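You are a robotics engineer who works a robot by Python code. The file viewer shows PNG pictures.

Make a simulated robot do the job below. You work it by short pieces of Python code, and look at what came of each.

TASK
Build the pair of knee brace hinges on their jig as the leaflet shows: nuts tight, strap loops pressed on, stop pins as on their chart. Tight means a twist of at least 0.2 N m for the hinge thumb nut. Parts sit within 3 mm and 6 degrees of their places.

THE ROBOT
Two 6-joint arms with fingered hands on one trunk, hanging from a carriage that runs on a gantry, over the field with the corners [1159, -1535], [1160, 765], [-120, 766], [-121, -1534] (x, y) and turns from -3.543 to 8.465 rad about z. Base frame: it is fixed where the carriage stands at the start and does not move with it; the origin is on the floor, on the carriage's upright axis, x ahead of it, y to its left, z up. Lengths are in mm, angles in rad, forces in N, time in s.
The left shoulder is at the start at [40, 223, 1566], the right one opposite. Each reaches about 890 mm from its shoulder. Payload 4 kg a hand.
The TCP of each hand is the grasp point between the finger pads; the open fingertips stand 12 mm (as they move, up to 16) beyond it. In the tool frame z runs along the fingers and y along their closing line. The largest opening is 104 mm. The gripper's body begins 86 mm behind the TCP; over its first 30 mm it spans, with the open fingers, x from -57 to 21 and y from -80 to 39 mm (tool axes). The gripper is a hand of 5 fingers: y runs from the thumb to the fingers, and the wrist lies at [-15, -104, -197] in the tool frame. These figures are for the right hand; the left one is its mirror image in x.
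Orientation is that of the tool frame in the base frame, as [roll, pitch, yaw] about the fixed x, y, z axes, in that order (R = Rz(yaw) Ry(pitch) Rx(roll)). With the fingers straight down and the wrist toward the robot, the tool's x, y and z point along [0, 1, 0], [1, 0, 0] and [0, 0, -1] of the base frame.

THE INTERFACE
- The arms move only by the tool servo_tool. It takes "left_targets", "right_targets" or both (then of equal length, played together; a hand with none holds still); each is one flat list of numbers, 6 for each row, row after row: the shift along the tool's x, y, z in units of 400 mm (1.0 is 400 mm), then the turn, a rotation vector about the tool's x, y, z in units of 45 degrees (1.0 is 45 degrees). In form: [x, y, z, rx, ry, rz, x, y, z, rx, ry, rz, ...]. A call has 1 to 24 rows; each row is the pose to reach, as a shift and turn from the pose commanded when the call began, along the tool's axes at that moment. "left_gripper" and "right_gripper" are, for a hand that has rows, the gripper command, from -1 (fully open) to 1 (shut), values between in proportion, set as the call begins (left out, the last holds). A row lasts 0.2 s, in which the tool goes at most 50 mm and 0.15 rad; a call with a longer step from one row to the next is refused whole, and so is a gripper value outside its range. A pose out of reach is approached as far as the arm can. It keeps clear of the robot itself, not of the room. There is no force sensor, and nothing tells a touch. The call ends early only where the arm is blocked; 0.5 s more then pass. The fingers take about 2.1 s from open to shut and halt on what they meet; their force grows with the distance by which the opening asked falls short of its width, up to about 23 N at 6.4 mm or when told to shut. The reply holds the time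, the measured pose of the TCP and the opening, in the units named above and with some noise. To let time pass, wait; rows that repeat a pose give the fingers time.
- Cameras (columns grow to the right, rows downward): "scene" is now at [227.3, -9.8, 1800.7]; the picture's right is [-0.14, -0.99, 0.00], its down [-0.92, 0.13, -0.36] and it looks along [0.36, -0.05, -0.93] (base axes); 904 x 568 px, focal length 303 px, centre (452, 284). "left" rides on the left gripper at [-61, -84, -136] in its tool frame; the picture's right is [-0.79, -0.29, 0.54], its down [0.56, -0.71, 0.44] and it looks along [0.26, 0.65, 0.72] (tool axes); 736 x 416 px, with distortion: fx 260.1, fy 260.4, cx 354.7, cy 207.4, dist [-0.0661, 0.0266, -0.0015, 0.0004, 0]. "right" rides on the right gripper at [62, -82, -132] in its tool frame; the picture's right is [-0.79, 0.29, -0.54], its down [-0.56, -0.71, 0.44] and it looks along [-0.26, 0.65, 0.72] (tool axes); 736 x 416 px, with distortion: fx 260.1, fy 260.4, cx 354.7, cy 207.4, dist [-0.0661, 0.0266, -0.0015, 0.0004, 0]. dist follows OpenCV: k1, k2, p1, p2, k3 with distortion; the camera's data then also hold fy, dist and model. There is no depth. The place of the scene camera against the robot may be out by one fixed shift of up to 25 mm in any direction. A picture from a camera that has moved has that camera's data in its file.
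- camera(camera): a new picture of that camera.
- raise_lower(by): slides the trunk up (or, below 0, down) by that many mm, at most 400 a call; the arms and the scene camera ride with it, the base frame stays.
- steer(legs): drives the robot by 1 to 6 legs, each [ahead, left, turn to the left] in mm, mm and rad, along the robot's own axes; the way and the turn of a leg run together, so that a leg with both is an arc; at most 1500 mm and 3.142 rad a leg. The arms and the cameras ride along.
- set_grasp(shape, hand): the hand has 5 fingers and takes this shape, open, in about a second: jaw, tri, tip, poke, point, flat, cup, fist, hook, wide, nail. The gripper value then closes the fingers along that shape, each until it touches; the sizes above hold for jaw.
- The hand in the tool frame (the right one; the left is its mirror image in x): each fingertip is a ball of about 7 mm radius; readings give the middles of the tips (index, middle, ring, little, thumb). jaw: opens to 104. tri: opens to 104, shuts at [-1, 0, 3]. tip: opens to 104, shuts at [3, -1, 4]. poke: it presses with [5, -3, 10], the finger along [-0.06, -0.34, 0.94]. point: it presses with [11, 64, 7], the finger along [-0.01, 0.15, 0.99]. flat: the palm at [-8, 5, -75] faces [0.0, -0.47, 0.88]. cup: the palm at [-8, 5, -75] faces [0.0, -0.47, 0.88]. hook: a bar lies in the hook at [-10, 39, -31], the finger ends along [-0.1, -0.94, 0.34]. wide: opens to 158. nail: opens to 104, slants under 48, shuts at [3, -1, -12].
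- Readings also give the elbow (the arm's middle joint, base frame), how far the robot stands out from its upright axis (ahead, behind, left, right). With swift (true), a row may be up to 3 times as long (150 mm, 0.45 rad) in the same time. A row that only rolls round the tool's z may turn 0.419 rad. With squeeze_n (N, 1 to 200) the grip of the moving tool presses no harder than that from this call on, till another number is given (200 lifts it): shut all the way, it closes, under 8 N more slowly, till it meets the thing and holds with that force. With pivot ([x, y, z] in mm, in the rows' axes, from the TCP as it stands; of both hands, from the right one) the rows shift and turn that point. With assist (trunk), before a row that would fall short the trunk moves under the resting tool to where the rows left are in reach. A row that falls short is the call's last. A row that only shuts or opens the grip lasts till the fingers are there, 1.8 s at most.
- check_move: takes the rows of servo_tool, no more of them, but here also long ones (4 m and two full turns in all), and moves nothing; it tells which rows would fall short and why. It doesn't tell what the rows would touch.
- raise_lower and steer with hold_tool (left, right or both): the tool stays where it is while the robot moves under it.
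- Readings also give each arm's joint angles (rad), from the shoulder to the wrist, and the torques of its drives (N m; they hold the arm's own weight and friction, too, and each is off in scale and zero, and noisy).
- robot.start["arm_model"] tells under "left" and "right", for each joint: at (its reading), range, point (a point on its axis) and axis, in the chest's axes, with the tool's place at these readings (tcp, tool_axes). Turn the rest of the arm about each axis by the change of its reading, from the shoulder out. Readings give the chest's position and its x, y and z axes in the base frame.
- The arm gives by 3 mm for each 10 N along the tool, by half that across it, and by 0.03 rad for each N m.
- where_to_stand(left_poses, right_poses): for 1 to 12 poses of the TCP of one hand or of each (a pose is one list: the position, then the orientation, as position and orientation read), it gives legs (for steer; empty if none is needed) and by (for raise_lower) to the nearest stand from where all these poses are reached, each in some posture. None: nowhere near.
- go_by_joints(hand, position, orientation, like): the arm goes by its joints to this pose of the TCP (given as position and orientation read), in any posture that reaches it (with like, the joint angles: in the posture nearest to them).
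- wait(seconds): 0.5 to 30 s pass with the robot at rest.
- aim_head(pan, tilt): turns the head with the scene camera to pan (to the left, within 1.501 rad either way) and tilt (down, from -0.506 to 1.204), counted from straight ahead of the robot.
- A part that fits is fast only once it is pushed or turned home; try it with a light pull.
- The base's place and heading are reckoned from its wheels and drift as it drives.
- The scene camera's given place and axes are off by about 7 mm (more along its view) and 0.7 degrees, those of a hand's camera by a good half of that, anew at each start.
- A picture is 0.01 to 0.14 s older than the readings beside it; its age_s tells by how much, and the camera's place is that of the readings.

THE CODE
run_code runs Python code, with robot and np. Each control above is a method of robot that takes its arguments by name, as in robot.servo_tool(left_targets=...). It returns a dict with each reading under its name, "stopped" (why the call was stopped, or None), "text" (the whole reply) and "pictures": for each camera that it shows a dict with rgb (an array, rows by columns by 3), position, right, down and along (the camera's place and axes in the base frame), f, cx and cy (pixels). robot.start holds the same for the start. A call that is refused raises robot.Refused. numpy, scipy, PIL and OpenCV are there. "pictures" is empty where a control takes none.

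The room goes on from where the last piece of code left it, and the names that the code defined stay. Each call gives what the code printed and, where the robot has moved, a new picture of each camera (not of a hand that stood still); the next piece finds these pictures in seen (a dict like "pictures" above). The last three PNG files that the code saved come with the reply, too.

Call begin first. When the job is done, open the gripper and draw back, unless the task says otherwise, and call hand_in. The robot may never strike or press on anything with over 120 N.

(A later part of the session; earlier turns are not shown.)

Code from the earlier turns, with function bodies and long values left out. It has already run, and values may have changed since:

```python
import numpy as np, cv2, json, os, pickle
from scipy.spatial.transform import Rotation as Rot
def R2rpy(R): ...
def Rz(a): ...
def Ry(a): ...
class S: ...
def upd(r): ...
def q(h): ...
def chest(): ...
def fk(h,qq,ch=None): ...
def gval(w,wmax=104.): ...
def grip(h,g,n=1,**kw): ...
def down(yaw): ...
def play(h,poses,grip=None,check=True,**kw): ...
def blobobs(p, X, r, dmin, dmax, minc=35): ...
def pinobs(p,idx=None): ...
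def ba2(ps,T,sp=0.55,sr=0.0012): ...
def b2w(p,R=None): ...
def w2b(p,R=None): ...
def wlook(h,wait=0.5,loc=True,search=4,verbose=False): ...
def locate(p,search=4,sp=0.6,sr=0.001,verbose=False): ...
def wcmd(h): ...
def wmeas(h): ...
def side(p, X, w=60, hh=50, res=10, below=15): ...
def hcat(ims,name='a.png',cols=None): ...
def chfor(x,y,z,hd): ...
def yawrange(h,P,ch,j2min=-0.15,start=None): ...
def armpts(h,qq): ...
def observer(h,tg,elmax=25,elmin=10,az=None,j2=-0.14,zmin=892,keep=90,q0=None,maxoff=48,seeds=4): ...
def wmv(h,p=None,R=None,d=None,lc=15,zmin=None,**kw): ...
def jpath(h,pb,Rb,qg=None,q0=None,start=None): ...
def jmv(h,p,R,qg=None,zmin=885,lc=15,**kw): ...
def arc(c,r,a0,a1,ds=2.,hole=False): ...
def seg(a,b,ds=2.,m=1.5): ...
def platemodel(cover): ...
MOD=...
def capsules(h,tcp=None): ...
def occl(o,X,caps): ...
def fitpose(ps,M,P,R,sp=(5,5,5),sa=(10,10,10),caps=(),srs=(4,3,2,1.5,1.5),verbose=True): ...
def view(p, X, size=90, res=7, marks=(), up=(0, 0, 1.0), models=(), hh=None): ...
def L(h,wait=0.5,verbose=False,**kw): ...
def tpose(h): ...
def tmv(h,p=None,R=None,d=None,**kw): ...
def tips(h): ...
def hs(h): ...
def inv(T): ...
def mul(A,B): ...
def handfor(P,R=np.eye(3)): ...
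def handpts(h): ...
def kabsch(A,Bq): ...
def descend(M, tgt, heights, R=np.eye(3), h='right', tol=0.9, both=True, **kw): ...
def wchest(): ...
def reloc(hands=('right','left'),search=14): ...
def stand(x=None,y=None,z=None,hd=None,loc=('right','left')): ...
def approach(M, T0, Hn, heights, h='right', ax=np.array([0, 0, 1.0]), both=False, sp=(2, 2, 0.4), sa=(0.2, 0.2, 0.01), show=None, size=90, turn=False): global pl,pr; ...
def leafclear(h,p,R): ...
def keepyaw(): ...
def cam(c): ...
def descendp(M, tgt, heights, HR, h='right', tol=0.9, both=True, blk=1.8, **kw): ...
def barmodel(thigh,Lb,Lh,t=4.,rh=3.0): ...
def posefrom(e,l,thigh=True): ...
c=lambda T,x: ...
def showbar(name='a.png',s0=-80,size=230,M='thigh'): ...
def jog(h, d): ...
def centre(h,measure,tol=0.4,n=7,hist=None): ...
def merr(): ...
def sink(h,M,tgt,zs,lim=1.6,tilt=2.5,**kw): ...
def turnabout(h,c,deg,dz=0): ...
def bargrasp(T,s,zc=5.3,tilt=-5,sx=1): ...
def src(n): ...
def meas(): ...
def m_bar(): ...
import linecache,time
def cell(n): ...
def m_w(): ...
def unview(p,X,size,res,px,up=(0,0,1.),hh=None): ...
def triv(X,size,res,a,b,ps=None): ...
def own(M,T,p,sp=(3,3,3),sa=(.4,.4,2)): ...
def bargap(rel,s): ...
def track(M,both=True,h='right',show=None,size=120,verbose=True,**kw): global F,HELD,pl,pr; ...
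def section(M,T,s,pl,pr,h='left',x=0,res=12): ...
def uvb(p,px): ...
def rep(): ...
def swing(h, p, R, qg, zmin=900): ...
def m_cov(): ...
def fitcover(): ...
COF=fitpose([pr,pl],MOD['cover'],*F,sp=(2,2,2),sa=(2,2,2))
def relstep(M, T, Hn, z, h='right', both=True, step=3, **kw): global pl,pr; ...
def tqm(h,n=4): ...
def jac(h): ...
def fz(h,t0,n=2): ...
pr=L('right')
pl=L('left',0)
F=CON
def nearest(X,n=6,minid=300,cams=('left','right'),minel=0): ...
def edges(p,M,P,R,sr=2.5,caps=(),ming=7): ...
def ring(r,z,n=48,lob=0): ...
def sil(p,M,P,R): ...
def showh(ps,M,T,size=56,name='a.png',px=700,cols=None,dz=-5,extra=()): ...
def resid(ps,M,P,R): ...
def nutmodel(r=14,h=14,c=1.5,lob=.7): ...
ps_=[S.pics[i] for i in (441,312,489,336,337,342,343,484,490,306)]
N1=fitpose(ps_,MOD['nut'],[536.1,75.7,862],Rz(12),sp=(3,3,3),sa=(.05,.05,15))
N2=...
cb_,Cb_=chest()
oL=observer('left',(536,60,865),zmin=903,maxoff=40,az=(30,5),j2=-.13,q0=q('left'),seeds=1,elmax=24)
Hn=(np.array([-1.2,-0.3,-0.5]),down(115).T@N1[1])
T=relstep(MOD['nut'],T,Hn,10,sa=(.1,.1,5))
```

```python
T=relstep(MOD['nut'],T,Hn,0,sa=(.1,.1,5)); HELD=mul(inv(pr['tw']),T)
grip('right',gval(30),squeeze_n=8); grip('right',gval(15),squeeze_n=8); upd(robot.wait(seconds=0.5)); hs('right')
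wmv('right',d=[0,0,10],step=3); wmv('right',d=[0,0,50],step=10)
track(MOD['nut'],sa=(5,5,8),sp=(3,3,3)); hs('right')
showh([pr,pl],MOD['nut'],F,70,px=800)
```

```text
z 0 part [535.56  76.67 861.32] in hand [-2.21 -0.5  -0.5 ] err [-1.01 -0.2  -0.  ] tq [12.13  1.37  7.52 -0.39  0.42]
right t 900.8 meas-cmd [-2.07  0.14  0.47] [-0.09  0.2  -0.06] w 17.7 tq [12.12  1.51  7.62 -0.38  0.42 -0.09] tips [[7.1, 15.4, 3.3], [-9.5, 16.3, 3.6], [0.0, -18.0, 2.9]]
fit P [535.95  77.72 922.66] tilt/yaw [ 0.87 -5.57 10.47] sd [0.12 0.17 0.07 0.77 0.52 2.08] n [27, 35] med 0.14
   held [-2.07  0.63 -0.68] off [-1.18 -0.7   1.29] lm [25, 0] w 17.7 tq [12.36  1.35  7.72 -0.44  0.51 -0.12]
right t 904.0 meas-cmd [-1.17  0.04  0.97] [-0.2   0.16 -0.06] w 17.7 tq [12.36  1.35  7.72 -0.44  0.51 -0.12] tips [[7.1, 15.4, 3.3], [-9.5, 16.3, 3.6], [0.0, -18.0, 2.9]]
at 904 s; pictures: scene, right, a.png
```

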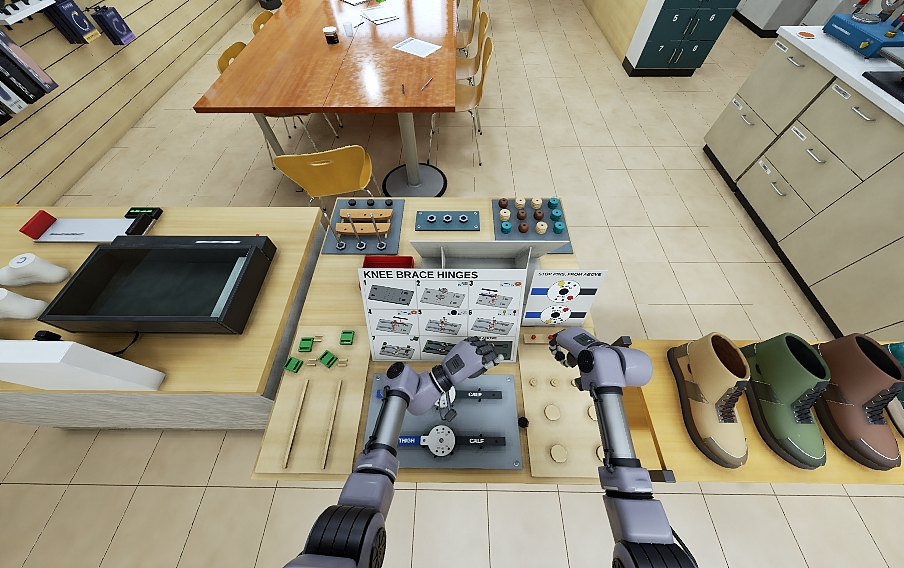

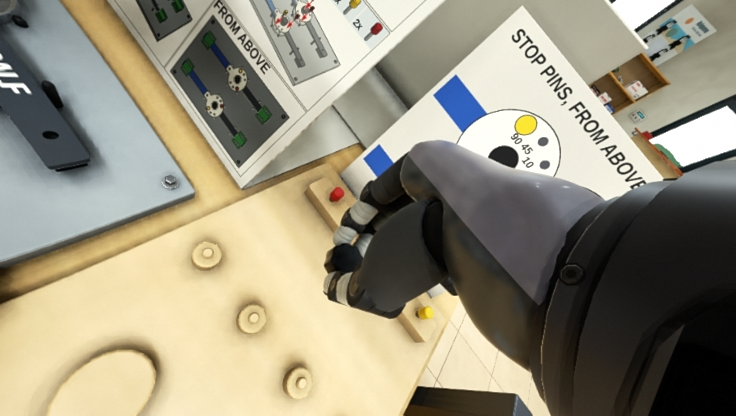

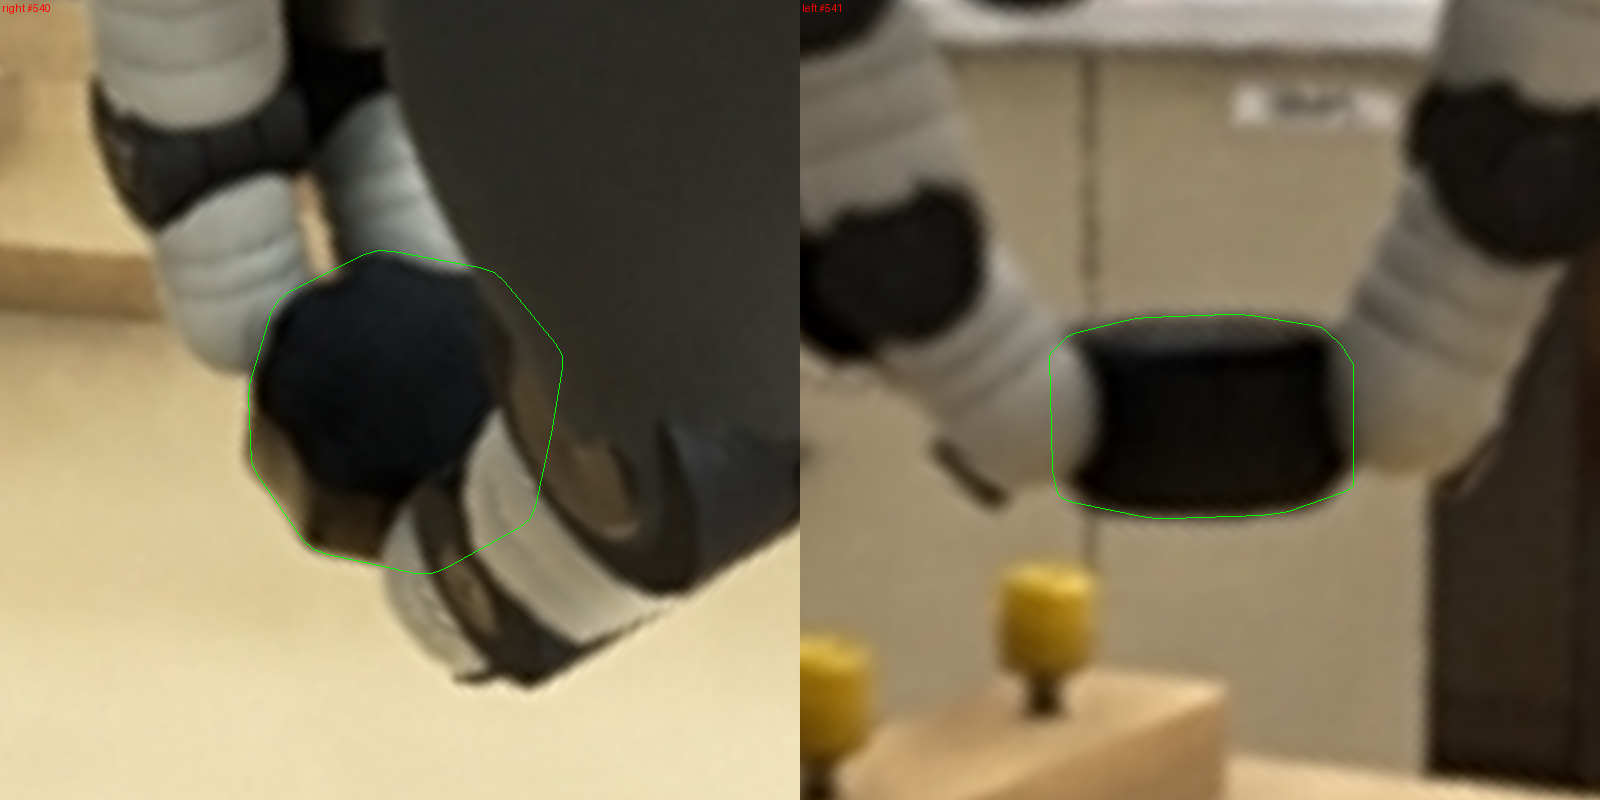

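```python
print(pl['position'])
ims=[]
for z_ in (958,1010):
    tmv('right',[500,10,z_],step=15); pr=L('right'); pl=L('left',0); F=mul(pr['tw'],HELD); ims.append(view(pl,F[0]+[0,0,-7],50,16,marks=[F[0]+[0,0,-k] for k in (0,5,10,15)]))
    if z_==958: NP=(pr,pl)
hcat(ims,'a.png')
```

```text
[260.6  -66.38 960.27]
at 908 s; pictures: scene, right, a.png
```

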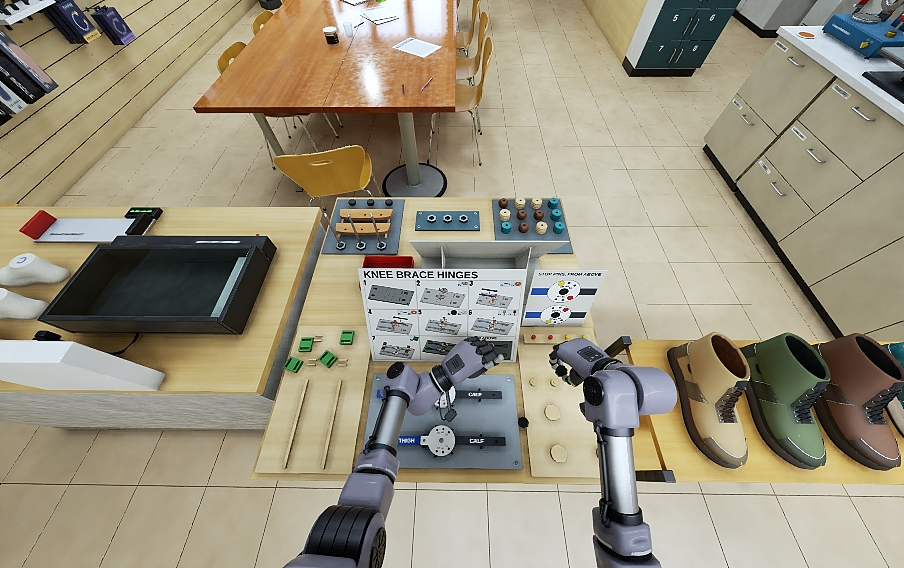

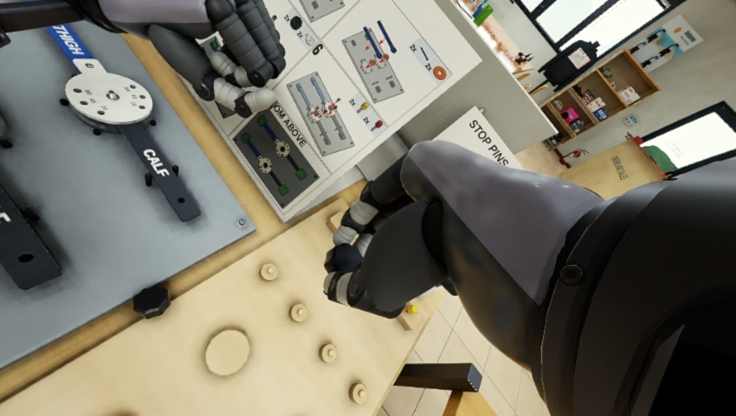

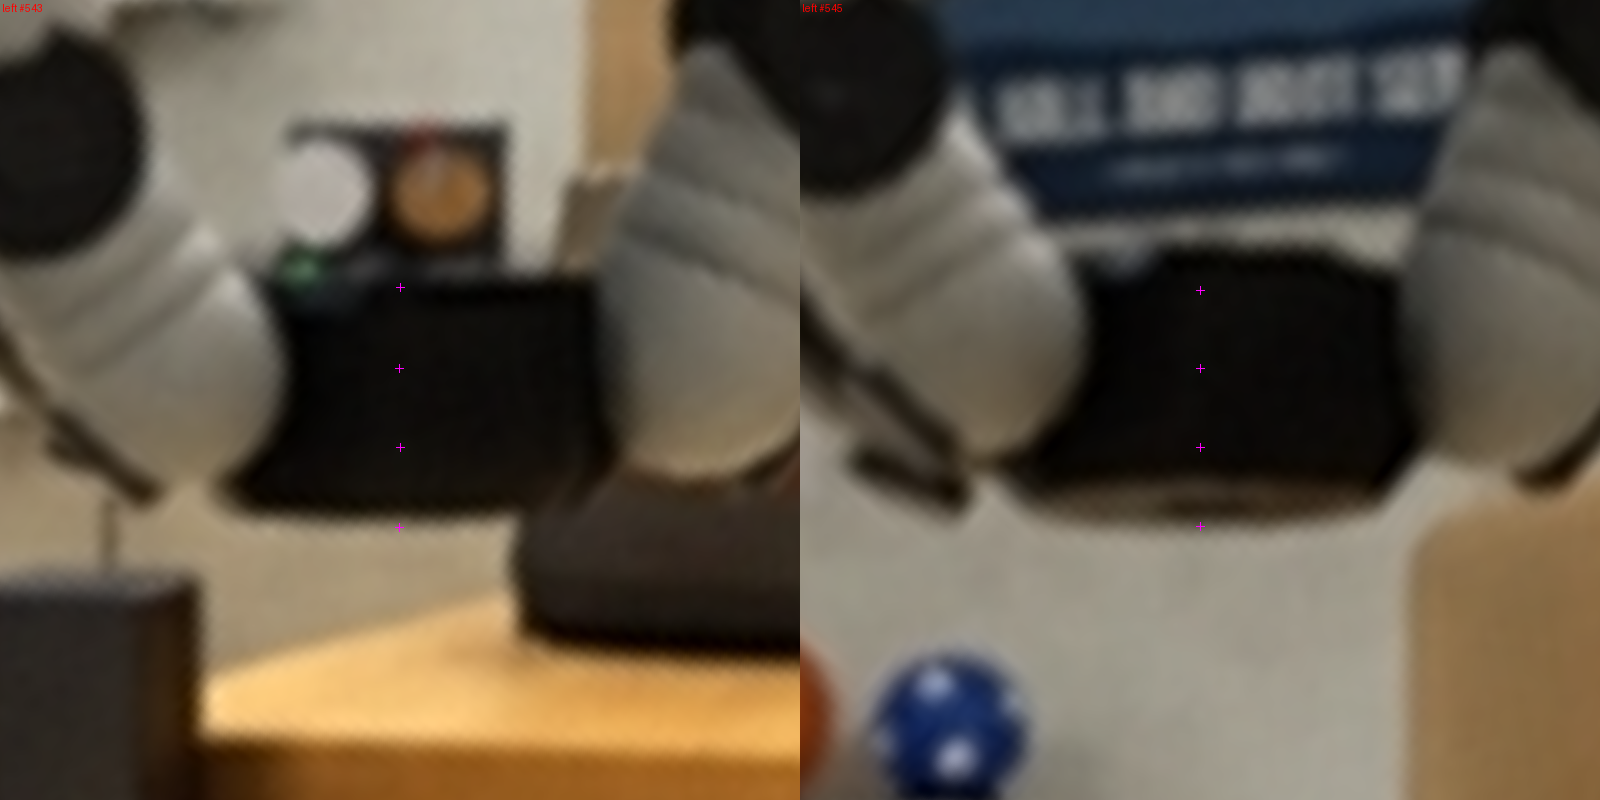

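```python
def nutmodel(r=13.8,h=14.3,c=1.5,cb=2.2,lob=.7): return dict(V=[np.vstack([ring(r-c,0,64,lob),ring(r,-c,64,lob),ring(r,-h+cb,64,lob),ring(11.3,-h,64)])],chan='dark',ming=10,gfull=30,shrink=1.0)
MOD['nut']=nutmodel()
T_=fitpose([S.pics[i] for i in (536,537,534,535)],MOD['nut'],[535.5,76.6,861.5],Rz(12),sp=(3,3,3),sa=(.05,.05,5))
track(MOD['nut'],sa=(4,4,5)); HA=HELD
tmv('right',[500,-60,935],down(122),step=20); wmv('left',d=[0,-50,0])
stand(0,-470,1490)
oLf=observer('left',(220,-13,880),zmin=902,maxoff=42,az=(27,3),q0=q('left'),seeds=1,elmax=24)
wmv('left',*oLf,zmin=897)
def upright(h,P,yaw,HELD_=None):
    # hand pose that holds the part upright at P with about this heading
    H=HELD_ or HELD; R0=down(yaw); a=R0@H[1][:,2]; v=np.cross(a,[0,0,1.]); s=np.linalg.norm(v)
    R=Rot.from_rotvec(v/max(s,1e-9)*np.arcsin(s)).as_matrix()@R0; return np.array(P,float)-R@H[0],R
STF=np.array([219.75,-12.5,878.3])
tmv('right',*upright('right',STF+[0,0,14.3+25],122),step=20); tmv('right',*upright('right',STF+[0,0,14.3+10],122),step=5)
track(MOD['nut'],sa=(4,4,8),sp=(3,3,3)); COF=fitpose([pr,pl],MOD['cover'],*COF,sp=(1,1,1),sa=(1,1,1))
showh([pr,pl],MOD['nut'],F,70,px=800,dz=-12,extra=[STF])
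```

```text
fit P [535.46  76.21 862.24] tilt/yaw [-0.   -0.01 17.6 ] sd [0.05 0.05 0.05 0.05 0.05 0.64] n [70, 72, 74, 72] med 0.25
fit P [ 503.04   12.3  1011.54] tilt/yaw [-0.85 -0.83 12.03] sd [0.09 0.12 0.05 0.56 0.38 1.72] n [28, 44] med 0.10
   held [-2.43  0.47 -1.41] off [-0.58 -0.25  0.79] lm [50, 0] w 17.7 tq [ 8.82  0.04  7.87 -0.35  0.52 -0.07]
stand [  -7.71 -471.04 1488.08] hd 89.75
  reloc right n 46 med 0.04 dp [ 0.62 -0.45  0.84] [-0.01  0.13  0.08]
  reloc left n 56 med 0.06 dp [ 0.72 -1.24  0.42] [-0.06 -0.04  0.06]
  WB yaw -0.01 shift at the jig [ 0.36 -0.1  -0.09] chest [  -6.52 -472.06 1488.71]
observer left p [ 61.05  16.54 983.22] d 282 px 584 274 el 16 az 24 cost 209 zmin 902 x range -224.0 84.0 q [ 0.12 -0.14  0.    1.11  1.91 -1.04 -2.17]
fit P [221.27 -11.72 903.37] tilt/yaw [ 0.44 -0.22 18.25] sd [0.09 0.12 0.05 0.56 0.36 1.89] n [26, 46] med 0.09
   held [-2.37  0.29 -1.37] off [1.47 0.97 0.8 ] lm [51, 54] w 17.7 tq [ 8.74  1.65  8.11 -0.35  0.45 -0.07]
fit P [219.96 -12.1  872.2 ] tilt/yaw [ 0.02 -0.24  1.16] sd [0.06 0.04 0.03 0.07 0.06 0.09] n [110, 240] med 0.13
at 918 s; pictures: scene, right, left, a.png
```

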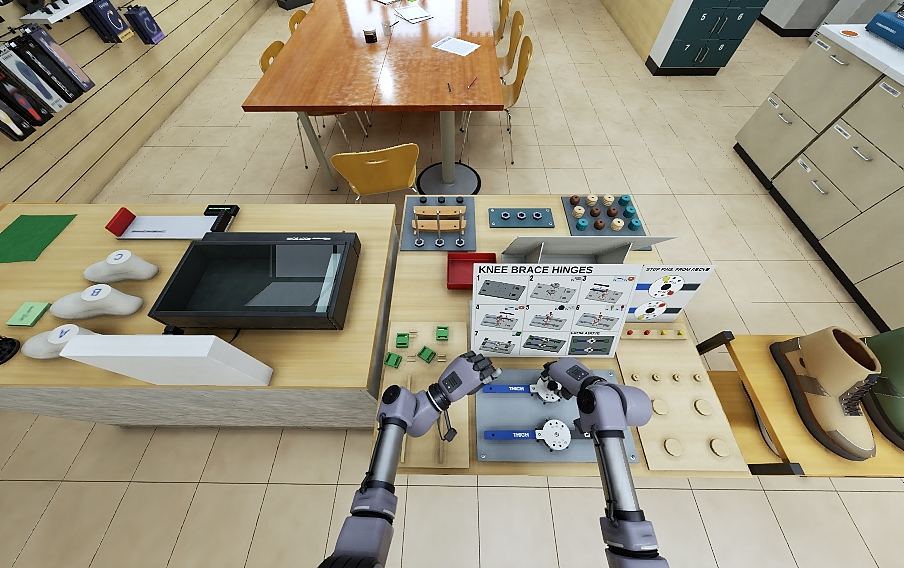

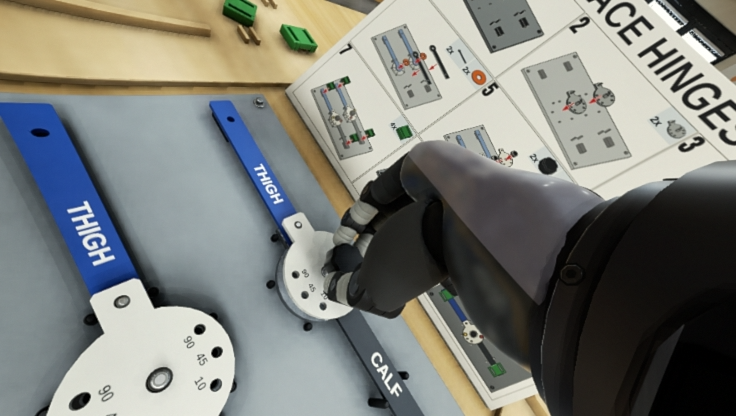

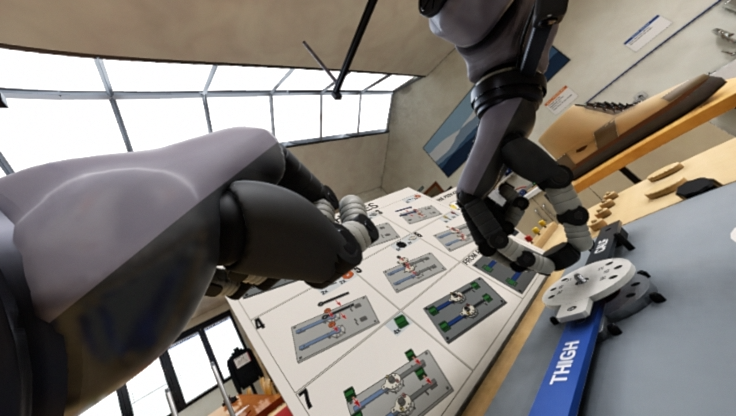

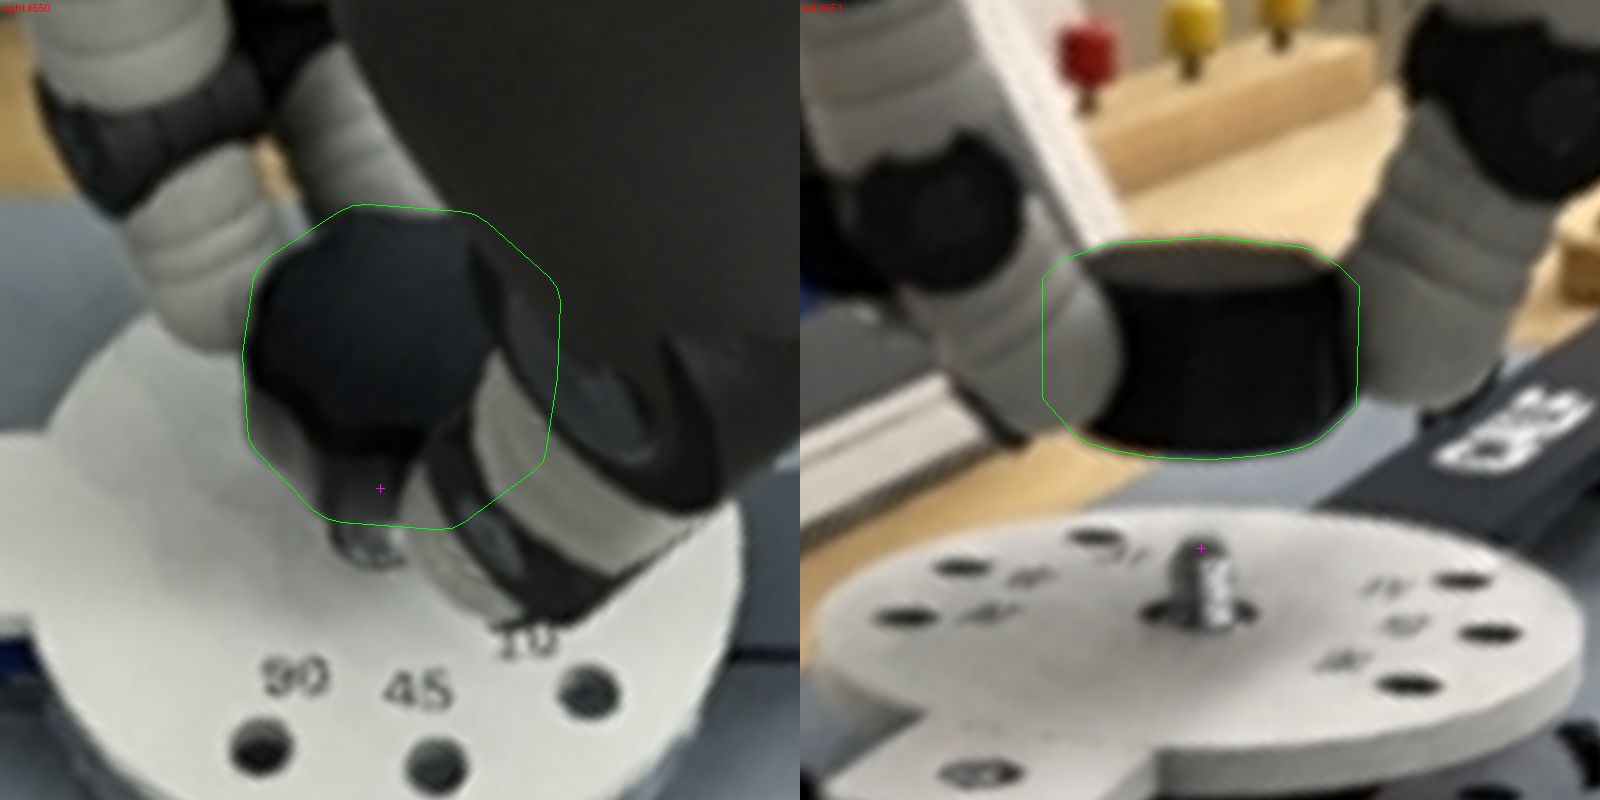

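```python
ST=STF
def m_nut(v=True):
    track(MOD['nut'],sa=(1.5,1.5,8),sp=(2,2,2),verbose=False); b=F[0]+F[1]@[0,0,-10]
    if v: print('      nut top %.2f'%F[0][2],'err',(b-ST)[:2],'tilt',np.degrees(R2rpy(F[1])),'held',HELD[0],'w',S.r['right_width'])
    return (b-ST)[:2]
wmv('right',d=[-1.5,-0.8,-7.5],step=2.5)
ok=centre('right',m_nut,tol=0.4,n=6); t0=tqm('right',4)
for k in range(8):
    wmv('right',d=[0,0,-1.3]); f,dt=fz('right',t0); m_nut(); print(k,'force',f)
    if f[2]>2: break
showh([pr,pl],MOD['nut'],F,70,px=800,dz=-12,extra=[STF])
```

```text
nut top 896.17 err [-0.49 -0.96] tilt [-1.96 -2.25 14.55] held [-2.26  0.18 -1.42] w 17.7
   centre 0 err [-0.49 -0.96]
      nut top 895.97 err [ 0.1  -0.93] tilt [-3.19 -3.55 14.73] held [-2.13  0.06 -1.67] w 17.7
   centre 1 err [ 0.1  -0.93]
      nut top 896.24 err [-0.12 -0.23] tilt [-2.11 -2.06 13.2 ] held [-1.89 -0.42 -2.06] w 18.7
   centre 2 err [-0.12 -0.23]
      nut top 895.37 err [ 0.77 -0.85] tilt [-4.8  -6.69 13.79] held [-1.85 -0.55 -2.23] w 17.9
0 force [-0.15  0.13 -0.2 ]
      nut top 894.24 err [ 1.06 -1.85] tilt [ -6.76 -13.27  19.51] held [-0.41 -1.17 -3.29] w 17.4
1 force [ 0.   -0.15  0.48]
      nut top 893.67 err [ 1.5  -2.73] tilt [ -7.99 -17.02  23.97] held [ 0.69 -1.6  -3.75] w 18.3
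2 force [ 0.17 -0.45  0.02]
      nut top 893.26 err [ 1.81 -4.1 ] tilt [ -9.54 -19.37  25.59] held [ 1.32 -2.36 -4.85] w 18.3
3 force [-0.28 -0.62  0.13]
      nut top 892.60 err [ 2.01 -3.42] tilt [-12.15 -22.27  27.7 ] held [ 1.5  -1.87 -4.65] w 18.4
4 force [-0.21 -2.34  3.12]
at 935 s; pictures: scene, right, a.png
```

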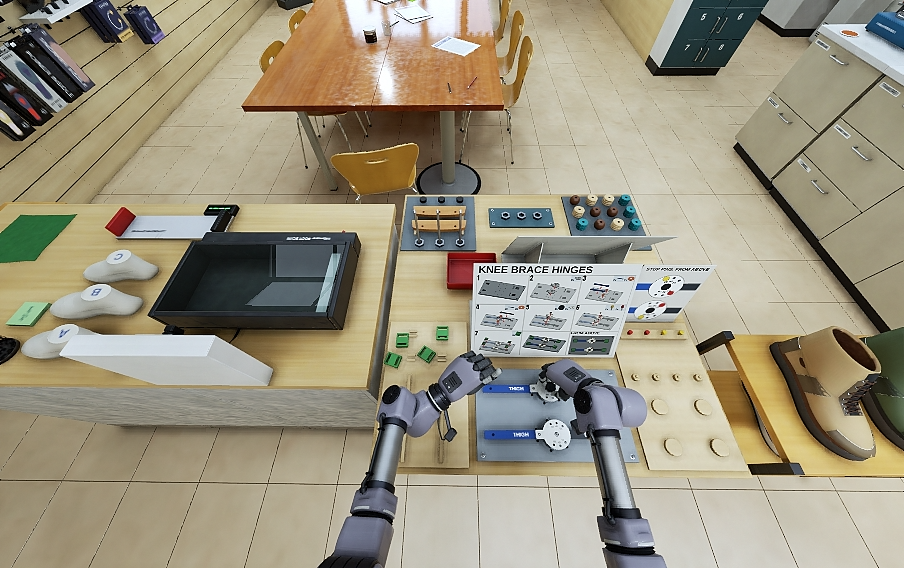

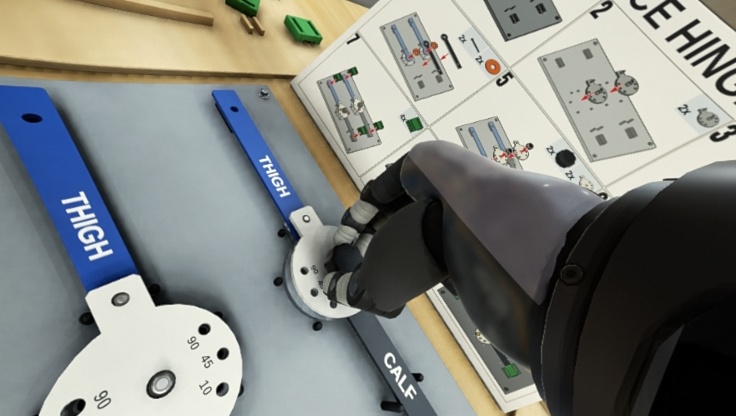

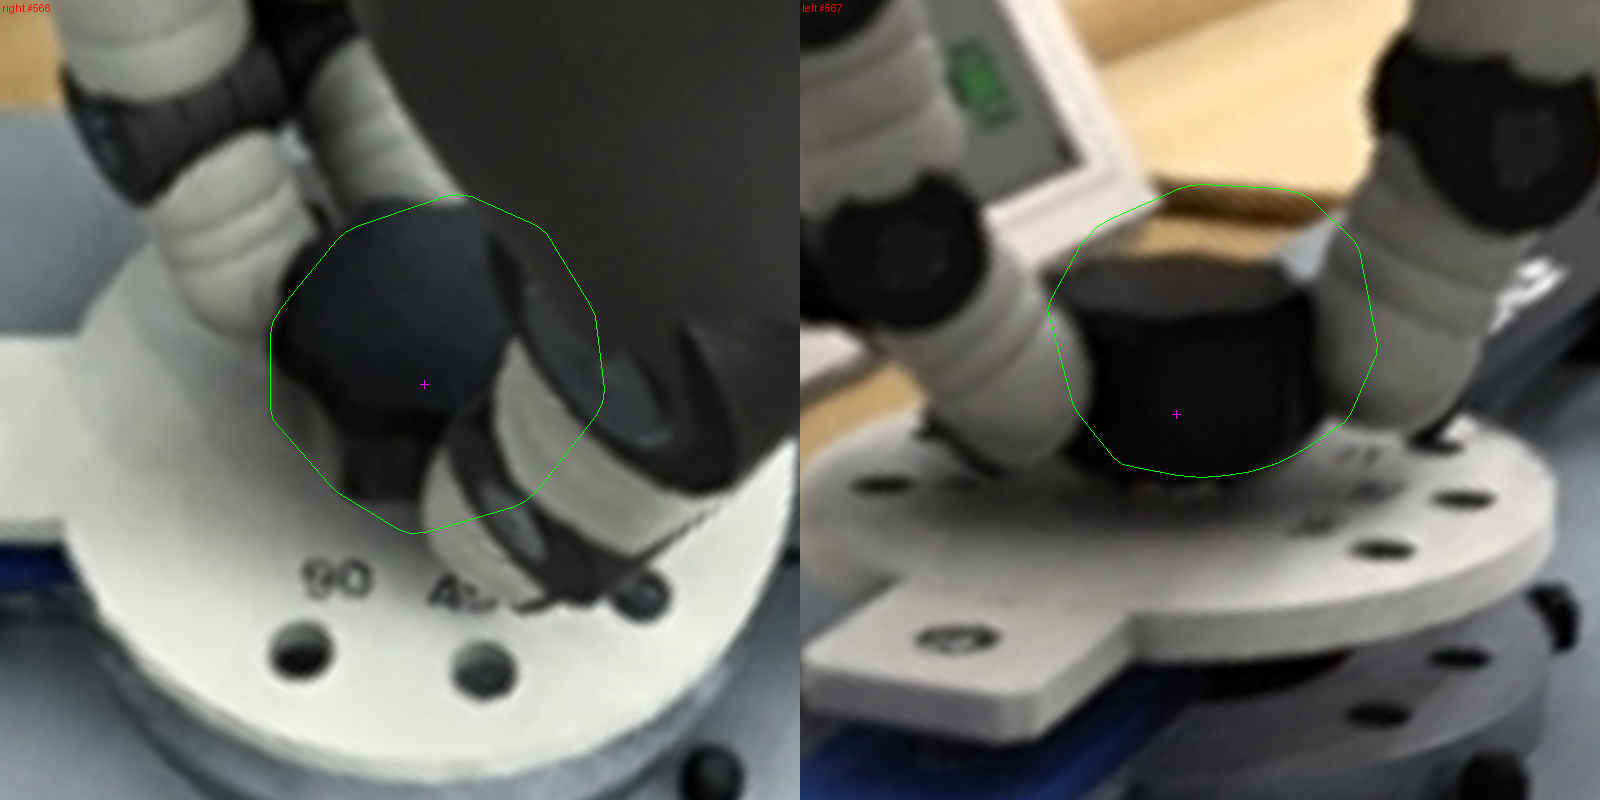

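```python
def nutfit(ps,P,yaw,sp=(1,1,2),v=True):
    T_=fitpose(ps,MOD['nut'],P,Rz(yaw),sp=sp,sa=(.3,.3,10),srs=(2.5,1.5,1.5),verbose=False)
    if v: print('      nut',T_[0],'err',(T_[0]-ST)[:2],'yaw %.1f'%(np.degrees(R2rpy(T_[1])[2])%45),'res %.2f'%resid(ps,MOD['nut'],*T_)[0])
    return T_
for i_ in range(552,567,2):
    a_,b_=S.pics[i_],S.pics[i_+1]; T_=mul(a_['tw'],HA); F=nutfit([a_,b_],T_[0],17); print(i_,a_['tw'][0],mul(inv(a_['tw']),F)[0])
HELD=mul(inv(pr['tw']),F)
showh([pr,pl],MOD['nut'],F,60,px=800,dz=-10,extra=[STF])
```

```text
nut [218.86 -13.07 896.01] err [-0.89 -0.57] yaw 16.3 res 0.37
552 [216.94 -14.57 894.78] [-2.41  0.28 -1.26]
      nut [219.27 -12.83 895.71] err [-0.48 -0.33] yaw 16.2 res 0.36
554 [217.3  -14.21 894.33] [-2.38  0.17 -1.41]
      nut [219.31 -12.44 896.16] err [-0.44  0.06] yaw 14.5 res 0.36
556 [217.33 -13.08 894.21] [-1.99 -0.47 -1.98]
      nut [219.51 -12.18 894.65] err [-0.24  0.32] yaw 16.8 res 0.19
558 [217.29 -13.3  893.17] [-2.46 -0.19 -1.51]
      nut [219.58 -12.21 892.59] err [-0.17  0.29] yaw 16.6 res 0.24
560 [217.24 -13.2  890.98] [-2.49 -0.37 -1.65]
      nut [219.61 -12.24 891.63] err [-0.14  0.26] yaw 16.5 res 0.24
562 [217.7  -13.38 889.94] [-2.2  -0.01 -1.72]
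      nut [219.56 -12.35 890.06] err [-0.19  0.15] yaw 15.3 res 0.23
564 [217.68 -13.79 888.44] [-2.33  0.26 -1.64]
      nut [219.64 -12.27 890.02] err [-0.11  0.23] yaw 16.0 res 0.25
566 [217.7  -13.37 887.97] [-2.2  -0.06 -2.08]
at 935 s; pictures: a.png
```

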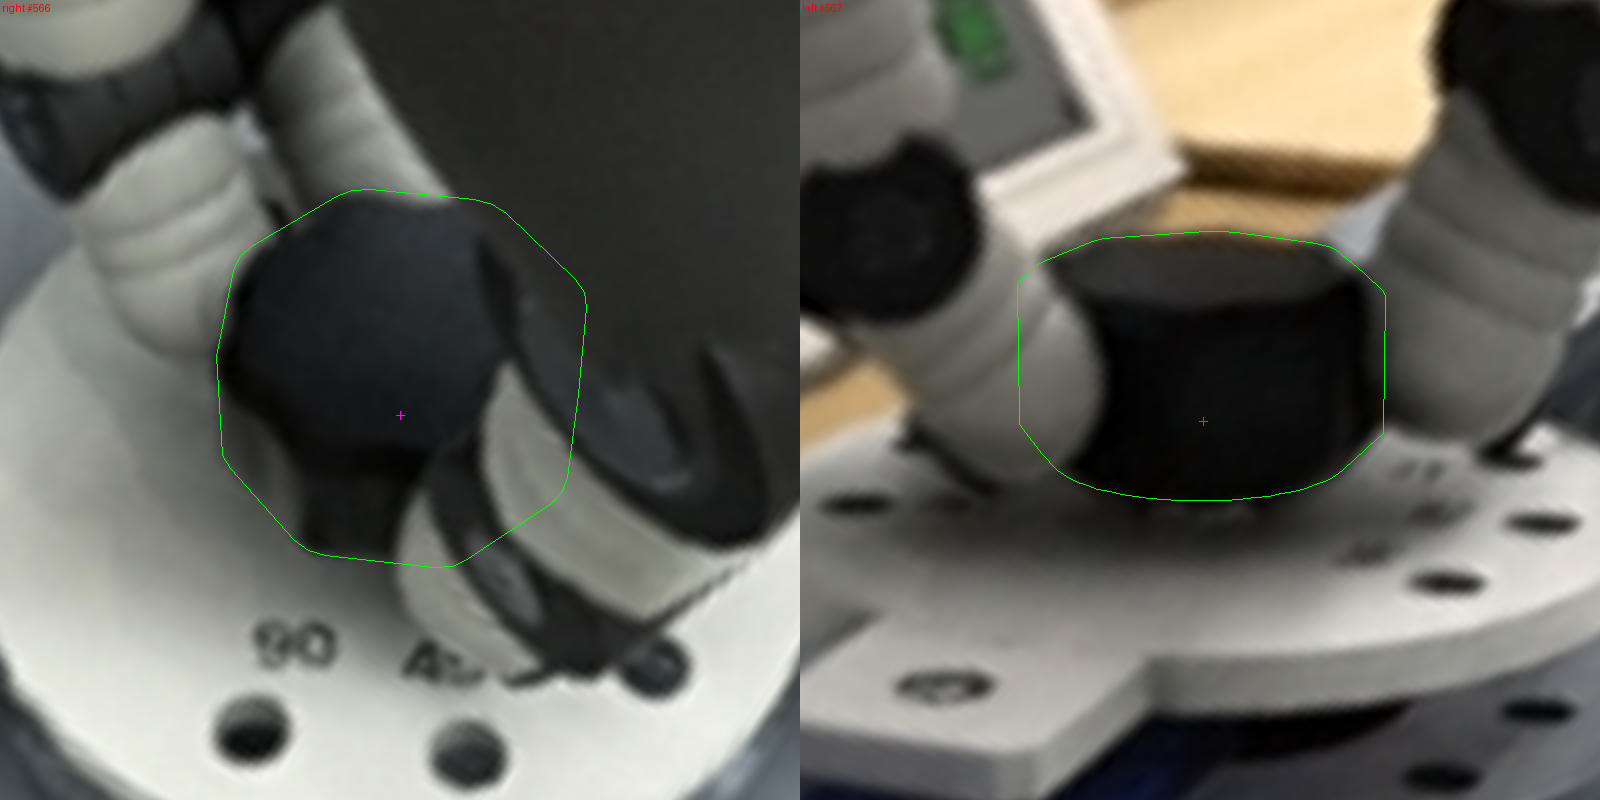

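```python
lib23=r'''
def spin(h,deg,piv,dz=0,step=8.):
    p,R=wcmd(h); c=p+R@np.array([piv[0],piv[1],0.]); n=max(int(np.ceil(abs(deg)/step)),1); out=[]
    for k in range(1,n+1):
        A=Rz(deg*k/n); pp,RR=c+A@(p-c)+[0,0,dz*k/n],A@R
        if leafclear(h,pp,RR)<15: raise RuntimeError('leaflet')
        out.append(w2b(pp,RR))
    return play(h,out)
def hyaw(h):
    R=wcmd(h)[1]; return np.degrees(np.arctan2(R[1,1],R[0,1]))%360
def wrench(h,dt,piv):
    # force and moment (about the tool point piv) on the hand, from a change of the joint torques
    J=jac(h); r=fk(h,np.array(q(h),float))[1]@np.array([piv[0],piv[1],3.])/1000
    J=np.c_[J[:,:3]+np.cross(J[:,3:],r),J[:,3:]]; w=1/np.array([.25,.25,.18,.04,.04,.04])
    A=np.vstack([J*w[:,None],np.diag([0,0,0,1/.08,1/.08,0])]); b=np.r_[-dt*w,np.zeros(6)]
    x=np.linalg.lstsq(A,b,rcond=None)[0]; return x
'''
open('lib23.py','w').write(lib23); exec(lib23)
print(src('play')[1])
PIV=(-2.25,0.0)
def nutnow(yaw0=None,sp=(.6,.6,1.5)):
    global pr,pl,F
    pr=L('right'); pl=L('left',0); best=None
    for a_ in ([yaw0] if yaw0 is not None else (0,15,30)):
        T_=nutfit([pr,pl],np.r_[ST[:2],F[0][2]],a_,sp=sp,v=False); r_=resid([pr,pl],MOD['nut'],*T_)[0]
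        if best is None or r_<best[0]: best=(r_,T_)
    F=best[1]; rel=mul(inv(pr['tw']),F)
    print('   hand yaw %.0f nut top %.2f'%(hyaw('right'),F[0][2]),'err',(F[0]-ST)[:2],'yaw %.1f res %.2f'%(np.degrees(R2rpy(F[1])[2])%45,best[0]),'in hand',rel[0],'w',S.r['right_width'],'lm',pr['nlm'],pl['nlm'])
    return rel
spin('right',50,PIV); nutnow(); spin('right',53,PIV); nutnow(); ims=[view(p,F[0]+[0,0,-8],70,6) for p in (pr,pl)]
spin('right',-65,PIV,-0.2); nutnow(); spin('right',-65,PIV,-0.2); nutnow()
hcat(ims+[view(p,F[0]+[0,0,-8],70,6) for p in (pr,pl)],'a.png',4)
```

```text
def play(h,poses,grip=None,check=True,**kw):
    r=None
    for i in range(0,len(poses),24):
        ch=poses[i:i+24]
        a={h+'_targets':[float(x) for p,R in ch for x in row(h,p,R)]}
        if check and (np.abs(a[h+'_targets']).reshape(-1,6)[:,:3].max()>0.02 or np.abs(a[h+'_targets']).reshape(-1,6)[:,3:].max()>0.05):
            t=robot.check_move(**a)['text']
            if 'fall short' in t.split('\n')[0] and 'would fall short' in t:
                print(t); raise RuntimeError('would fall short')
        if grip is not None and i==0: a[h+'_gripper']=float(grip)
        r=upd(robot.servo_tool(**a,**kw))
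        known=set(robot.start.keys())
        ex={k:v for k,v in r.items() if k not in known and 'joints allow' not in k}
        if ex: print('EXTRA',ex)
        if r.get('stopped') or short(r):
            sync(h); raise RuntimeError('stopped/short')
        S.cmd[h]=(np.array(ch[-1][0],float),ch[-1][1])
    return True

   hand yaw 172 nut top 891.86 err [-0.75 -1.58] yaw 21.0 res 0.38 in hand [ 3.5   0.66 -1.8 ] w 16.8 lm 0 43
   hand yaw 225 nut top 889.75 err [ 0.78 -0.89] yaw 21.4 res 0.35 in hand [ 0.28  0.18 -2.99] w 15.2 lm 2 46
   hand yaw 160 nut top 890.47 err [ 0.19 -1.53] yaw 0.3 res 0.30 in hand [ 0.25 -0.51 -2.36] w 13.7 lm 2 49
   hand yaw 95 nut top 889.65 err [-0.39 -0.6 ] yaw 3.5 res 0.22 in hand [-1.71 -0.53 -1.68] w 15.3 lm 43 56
at 946 s; pictures: scene, right, a.png
```

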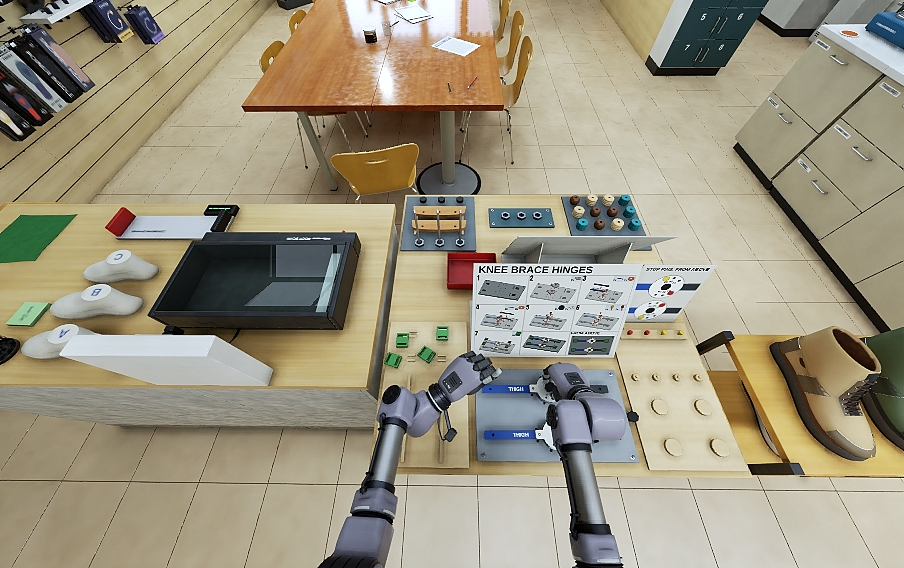

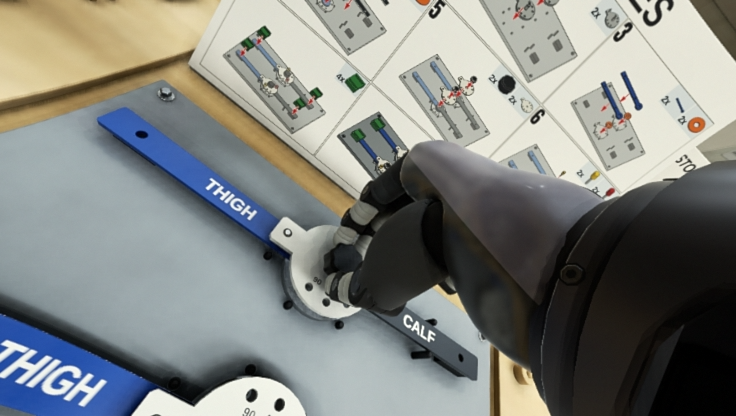

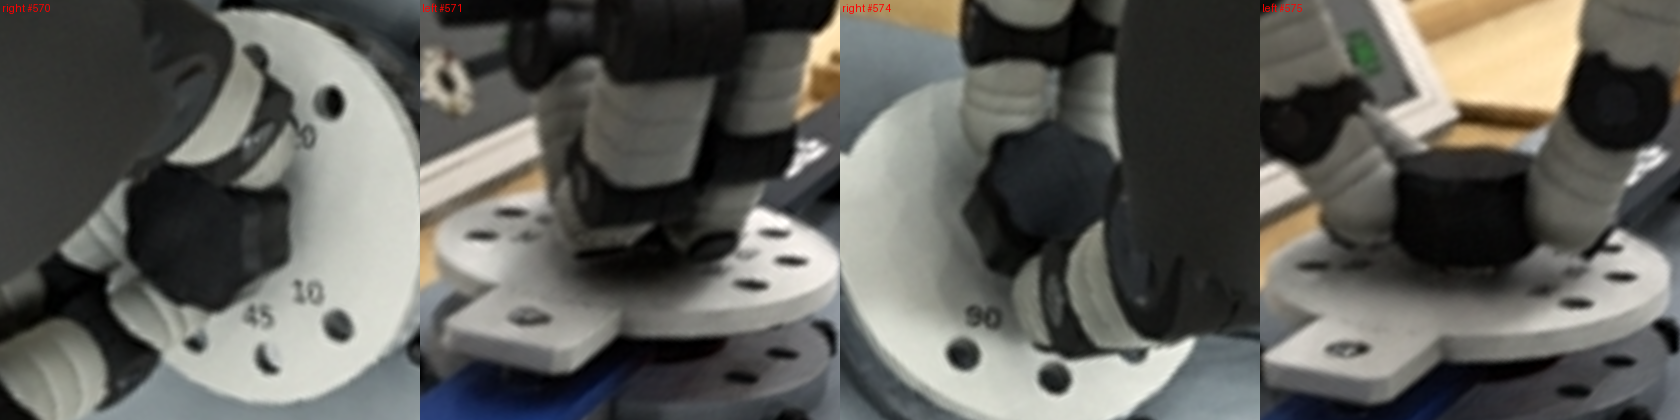

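```python
def stroke(sq=5,a0=225,a1=97,zmin=886.9,look=True):
    # from the open hand at a1: swing back, close, turn clockwise, read the torque, open
    global LAST
    p_,R_=tpose('right'); c=p_+R_@[PIV[0],PIV[1],0]; dz=max(F[0][2]-1.9,zmin)-p_[2]; e=ST[:2]-c[:2]
    d=np.r_[np.where(np.abs(e)>0.7,e,0),dz if abs(dz)>0.8 else 0]
    if d.any(): wmv('right',d=d)
    spin('right',a0-hyaw('right'),PIV,step=8.4)
    grip('right',gval(15),squeeze_n=sq); upd(robot.wait(seconds=0.5))
    spin('right',a1-a0,PIV,step=8.); t1=tqm('right',2); w1=S.r['right_width']
    grip('right',gval(38)); t2=tqm('right',2); W=wrench('right',t1-t2,PIV); LAST=(W,t1-t2)
    print('stroke: w',w1,'force',W[:3],'Mz %.2f'%W[5]); nutnow(); return W[5]
grip('right',gval(38)); nutnow()
for k in range(3):
    m_=stroke()
    if abs(m_)>0.12: break
showh([pr,pl],MOD['nut'],F,70,px=800,dz=-10)
```

```text
hand yaw 95 nut top 889.61 err [-0.44 -0.38] yaw 3.5 res 0.31 in hand [-1.74 -0.54 -1.53] w 36.4 lm 43 56
stroke: w 21.3 force [ 0.27 -1.04 -2.08] Mz -0.03
   hand yaw 97 nut top 889.30 err [-0.81 -0.1 ] yaw 13.4 res 0.35 in hand [-1.92 -0.28 -1.36] w 38.7 lm 43 57
stroke: w 19.9 force [ 0.08 -1.58 -0.09] Mz -0.03
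   hand yaw 97 nut top 889.02 err [0.05 0.1 ] yaw 32.1 res 0.28 in hand [-3.26 -0.59 -1.54] w 37.9 lm 43 56
stroke: w 18.9 force [-1.41 -2.1  -0.26] Mz -0.04
   hand yaw 97 nut top 888.60 err [1.   0.02] yaw 42.6 res 0.29 in hand [-2.39 -1.26 -0.94] w 39.2 lm 43 56
at 988 s; pictures: scene, right, a.png
```

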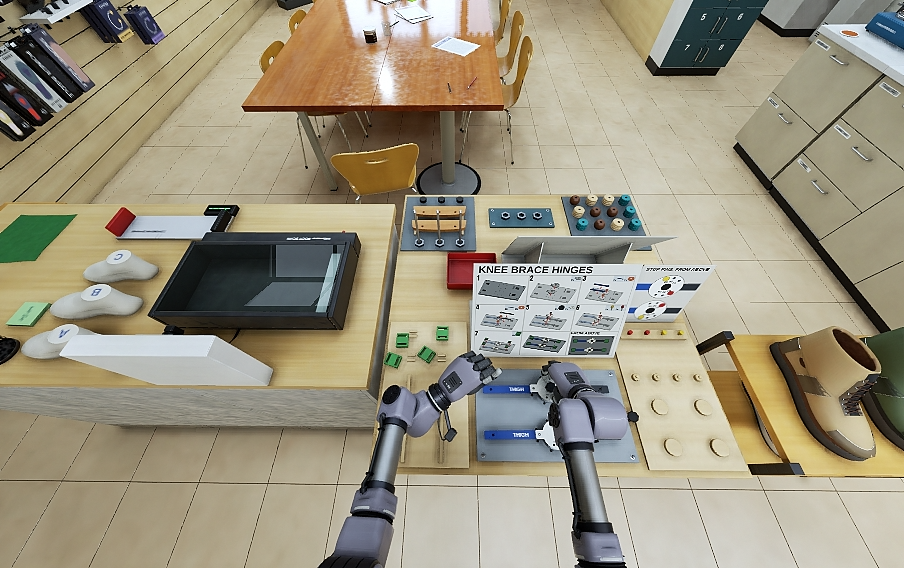

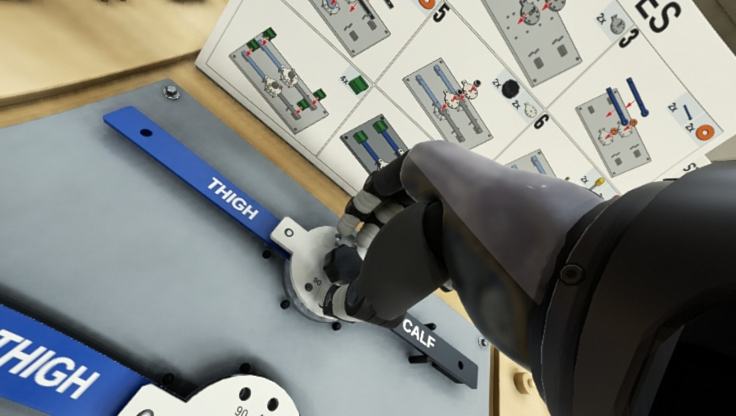

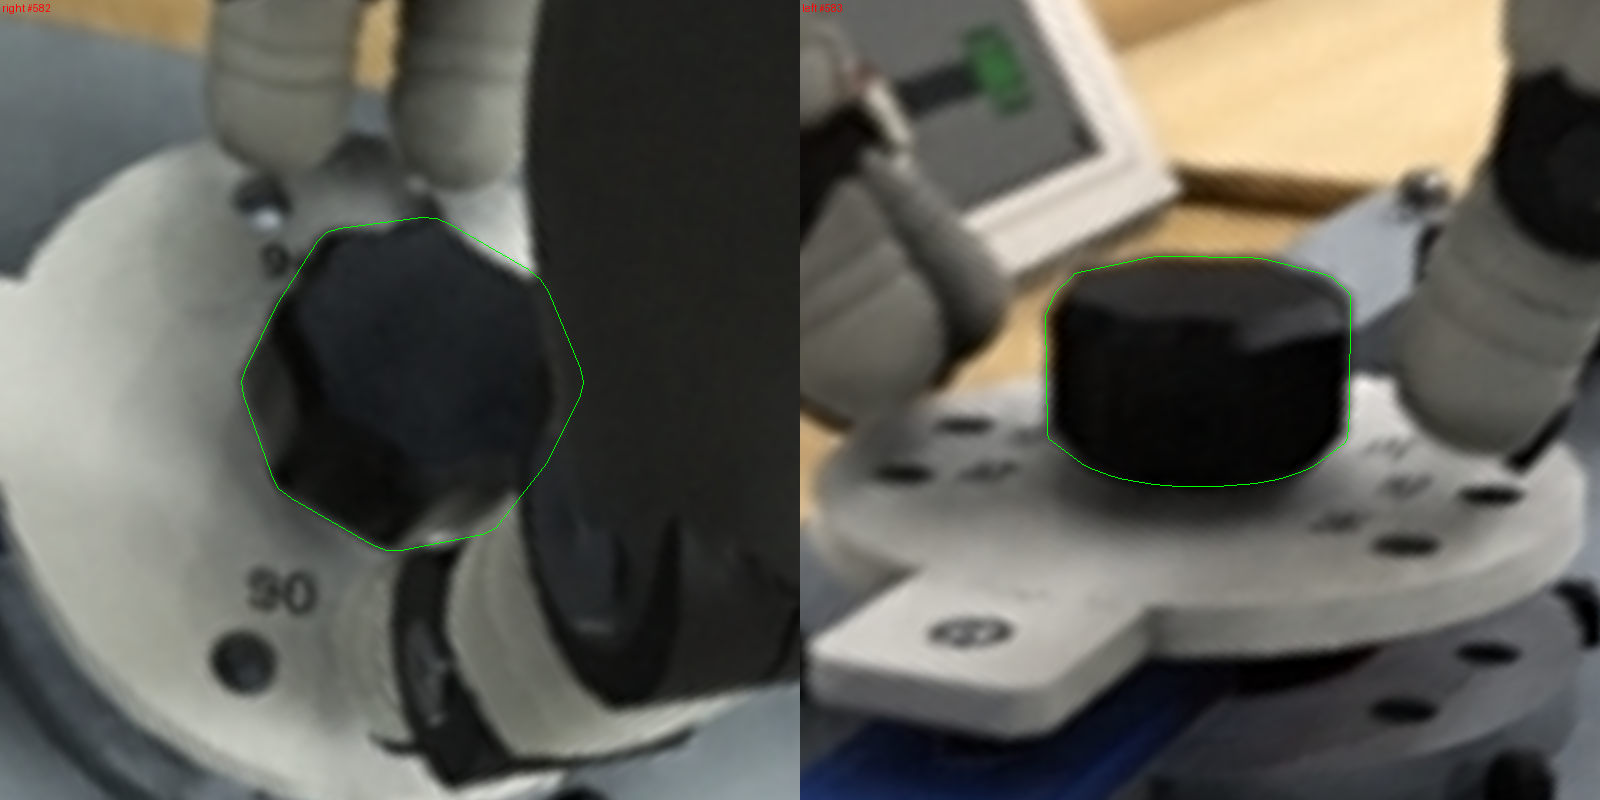

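```python
t_=time.time()
for k in range(6):
    z0=F[0][2]; m_=stroke()
    if abs(m_)>0.09 or z0-F[0][2]<0.08: break
print(time.time()-t_)
COF=fitpose([pr,pl],MOD['cover'],*COF,sp=(1,1,1),sa=(1,1,2))
showh([pr,pl],MOD['nut'],F,70,px=800,dz=-10)
```

```text
stroke: w 20.4 force [-0.73  0.11 -0.34] Mz -0.11
   hand yaw 97 nut top 888.24 err [ 1.05 -0.68] yaw 3.1 res 0.26 in hand [-2.67  0.2  -1.23] w 37.2 lm 44 56
47.743988275527954
fit P [220.4  -13.05 872.12] tilt/yaw [ 0.05 -0.31  0.12] sd [0.06 0.06 0.08 0.13 0.12 0.12] n [93, 145] med 0.17
at 1002 s; pictures: scene, a.png
```

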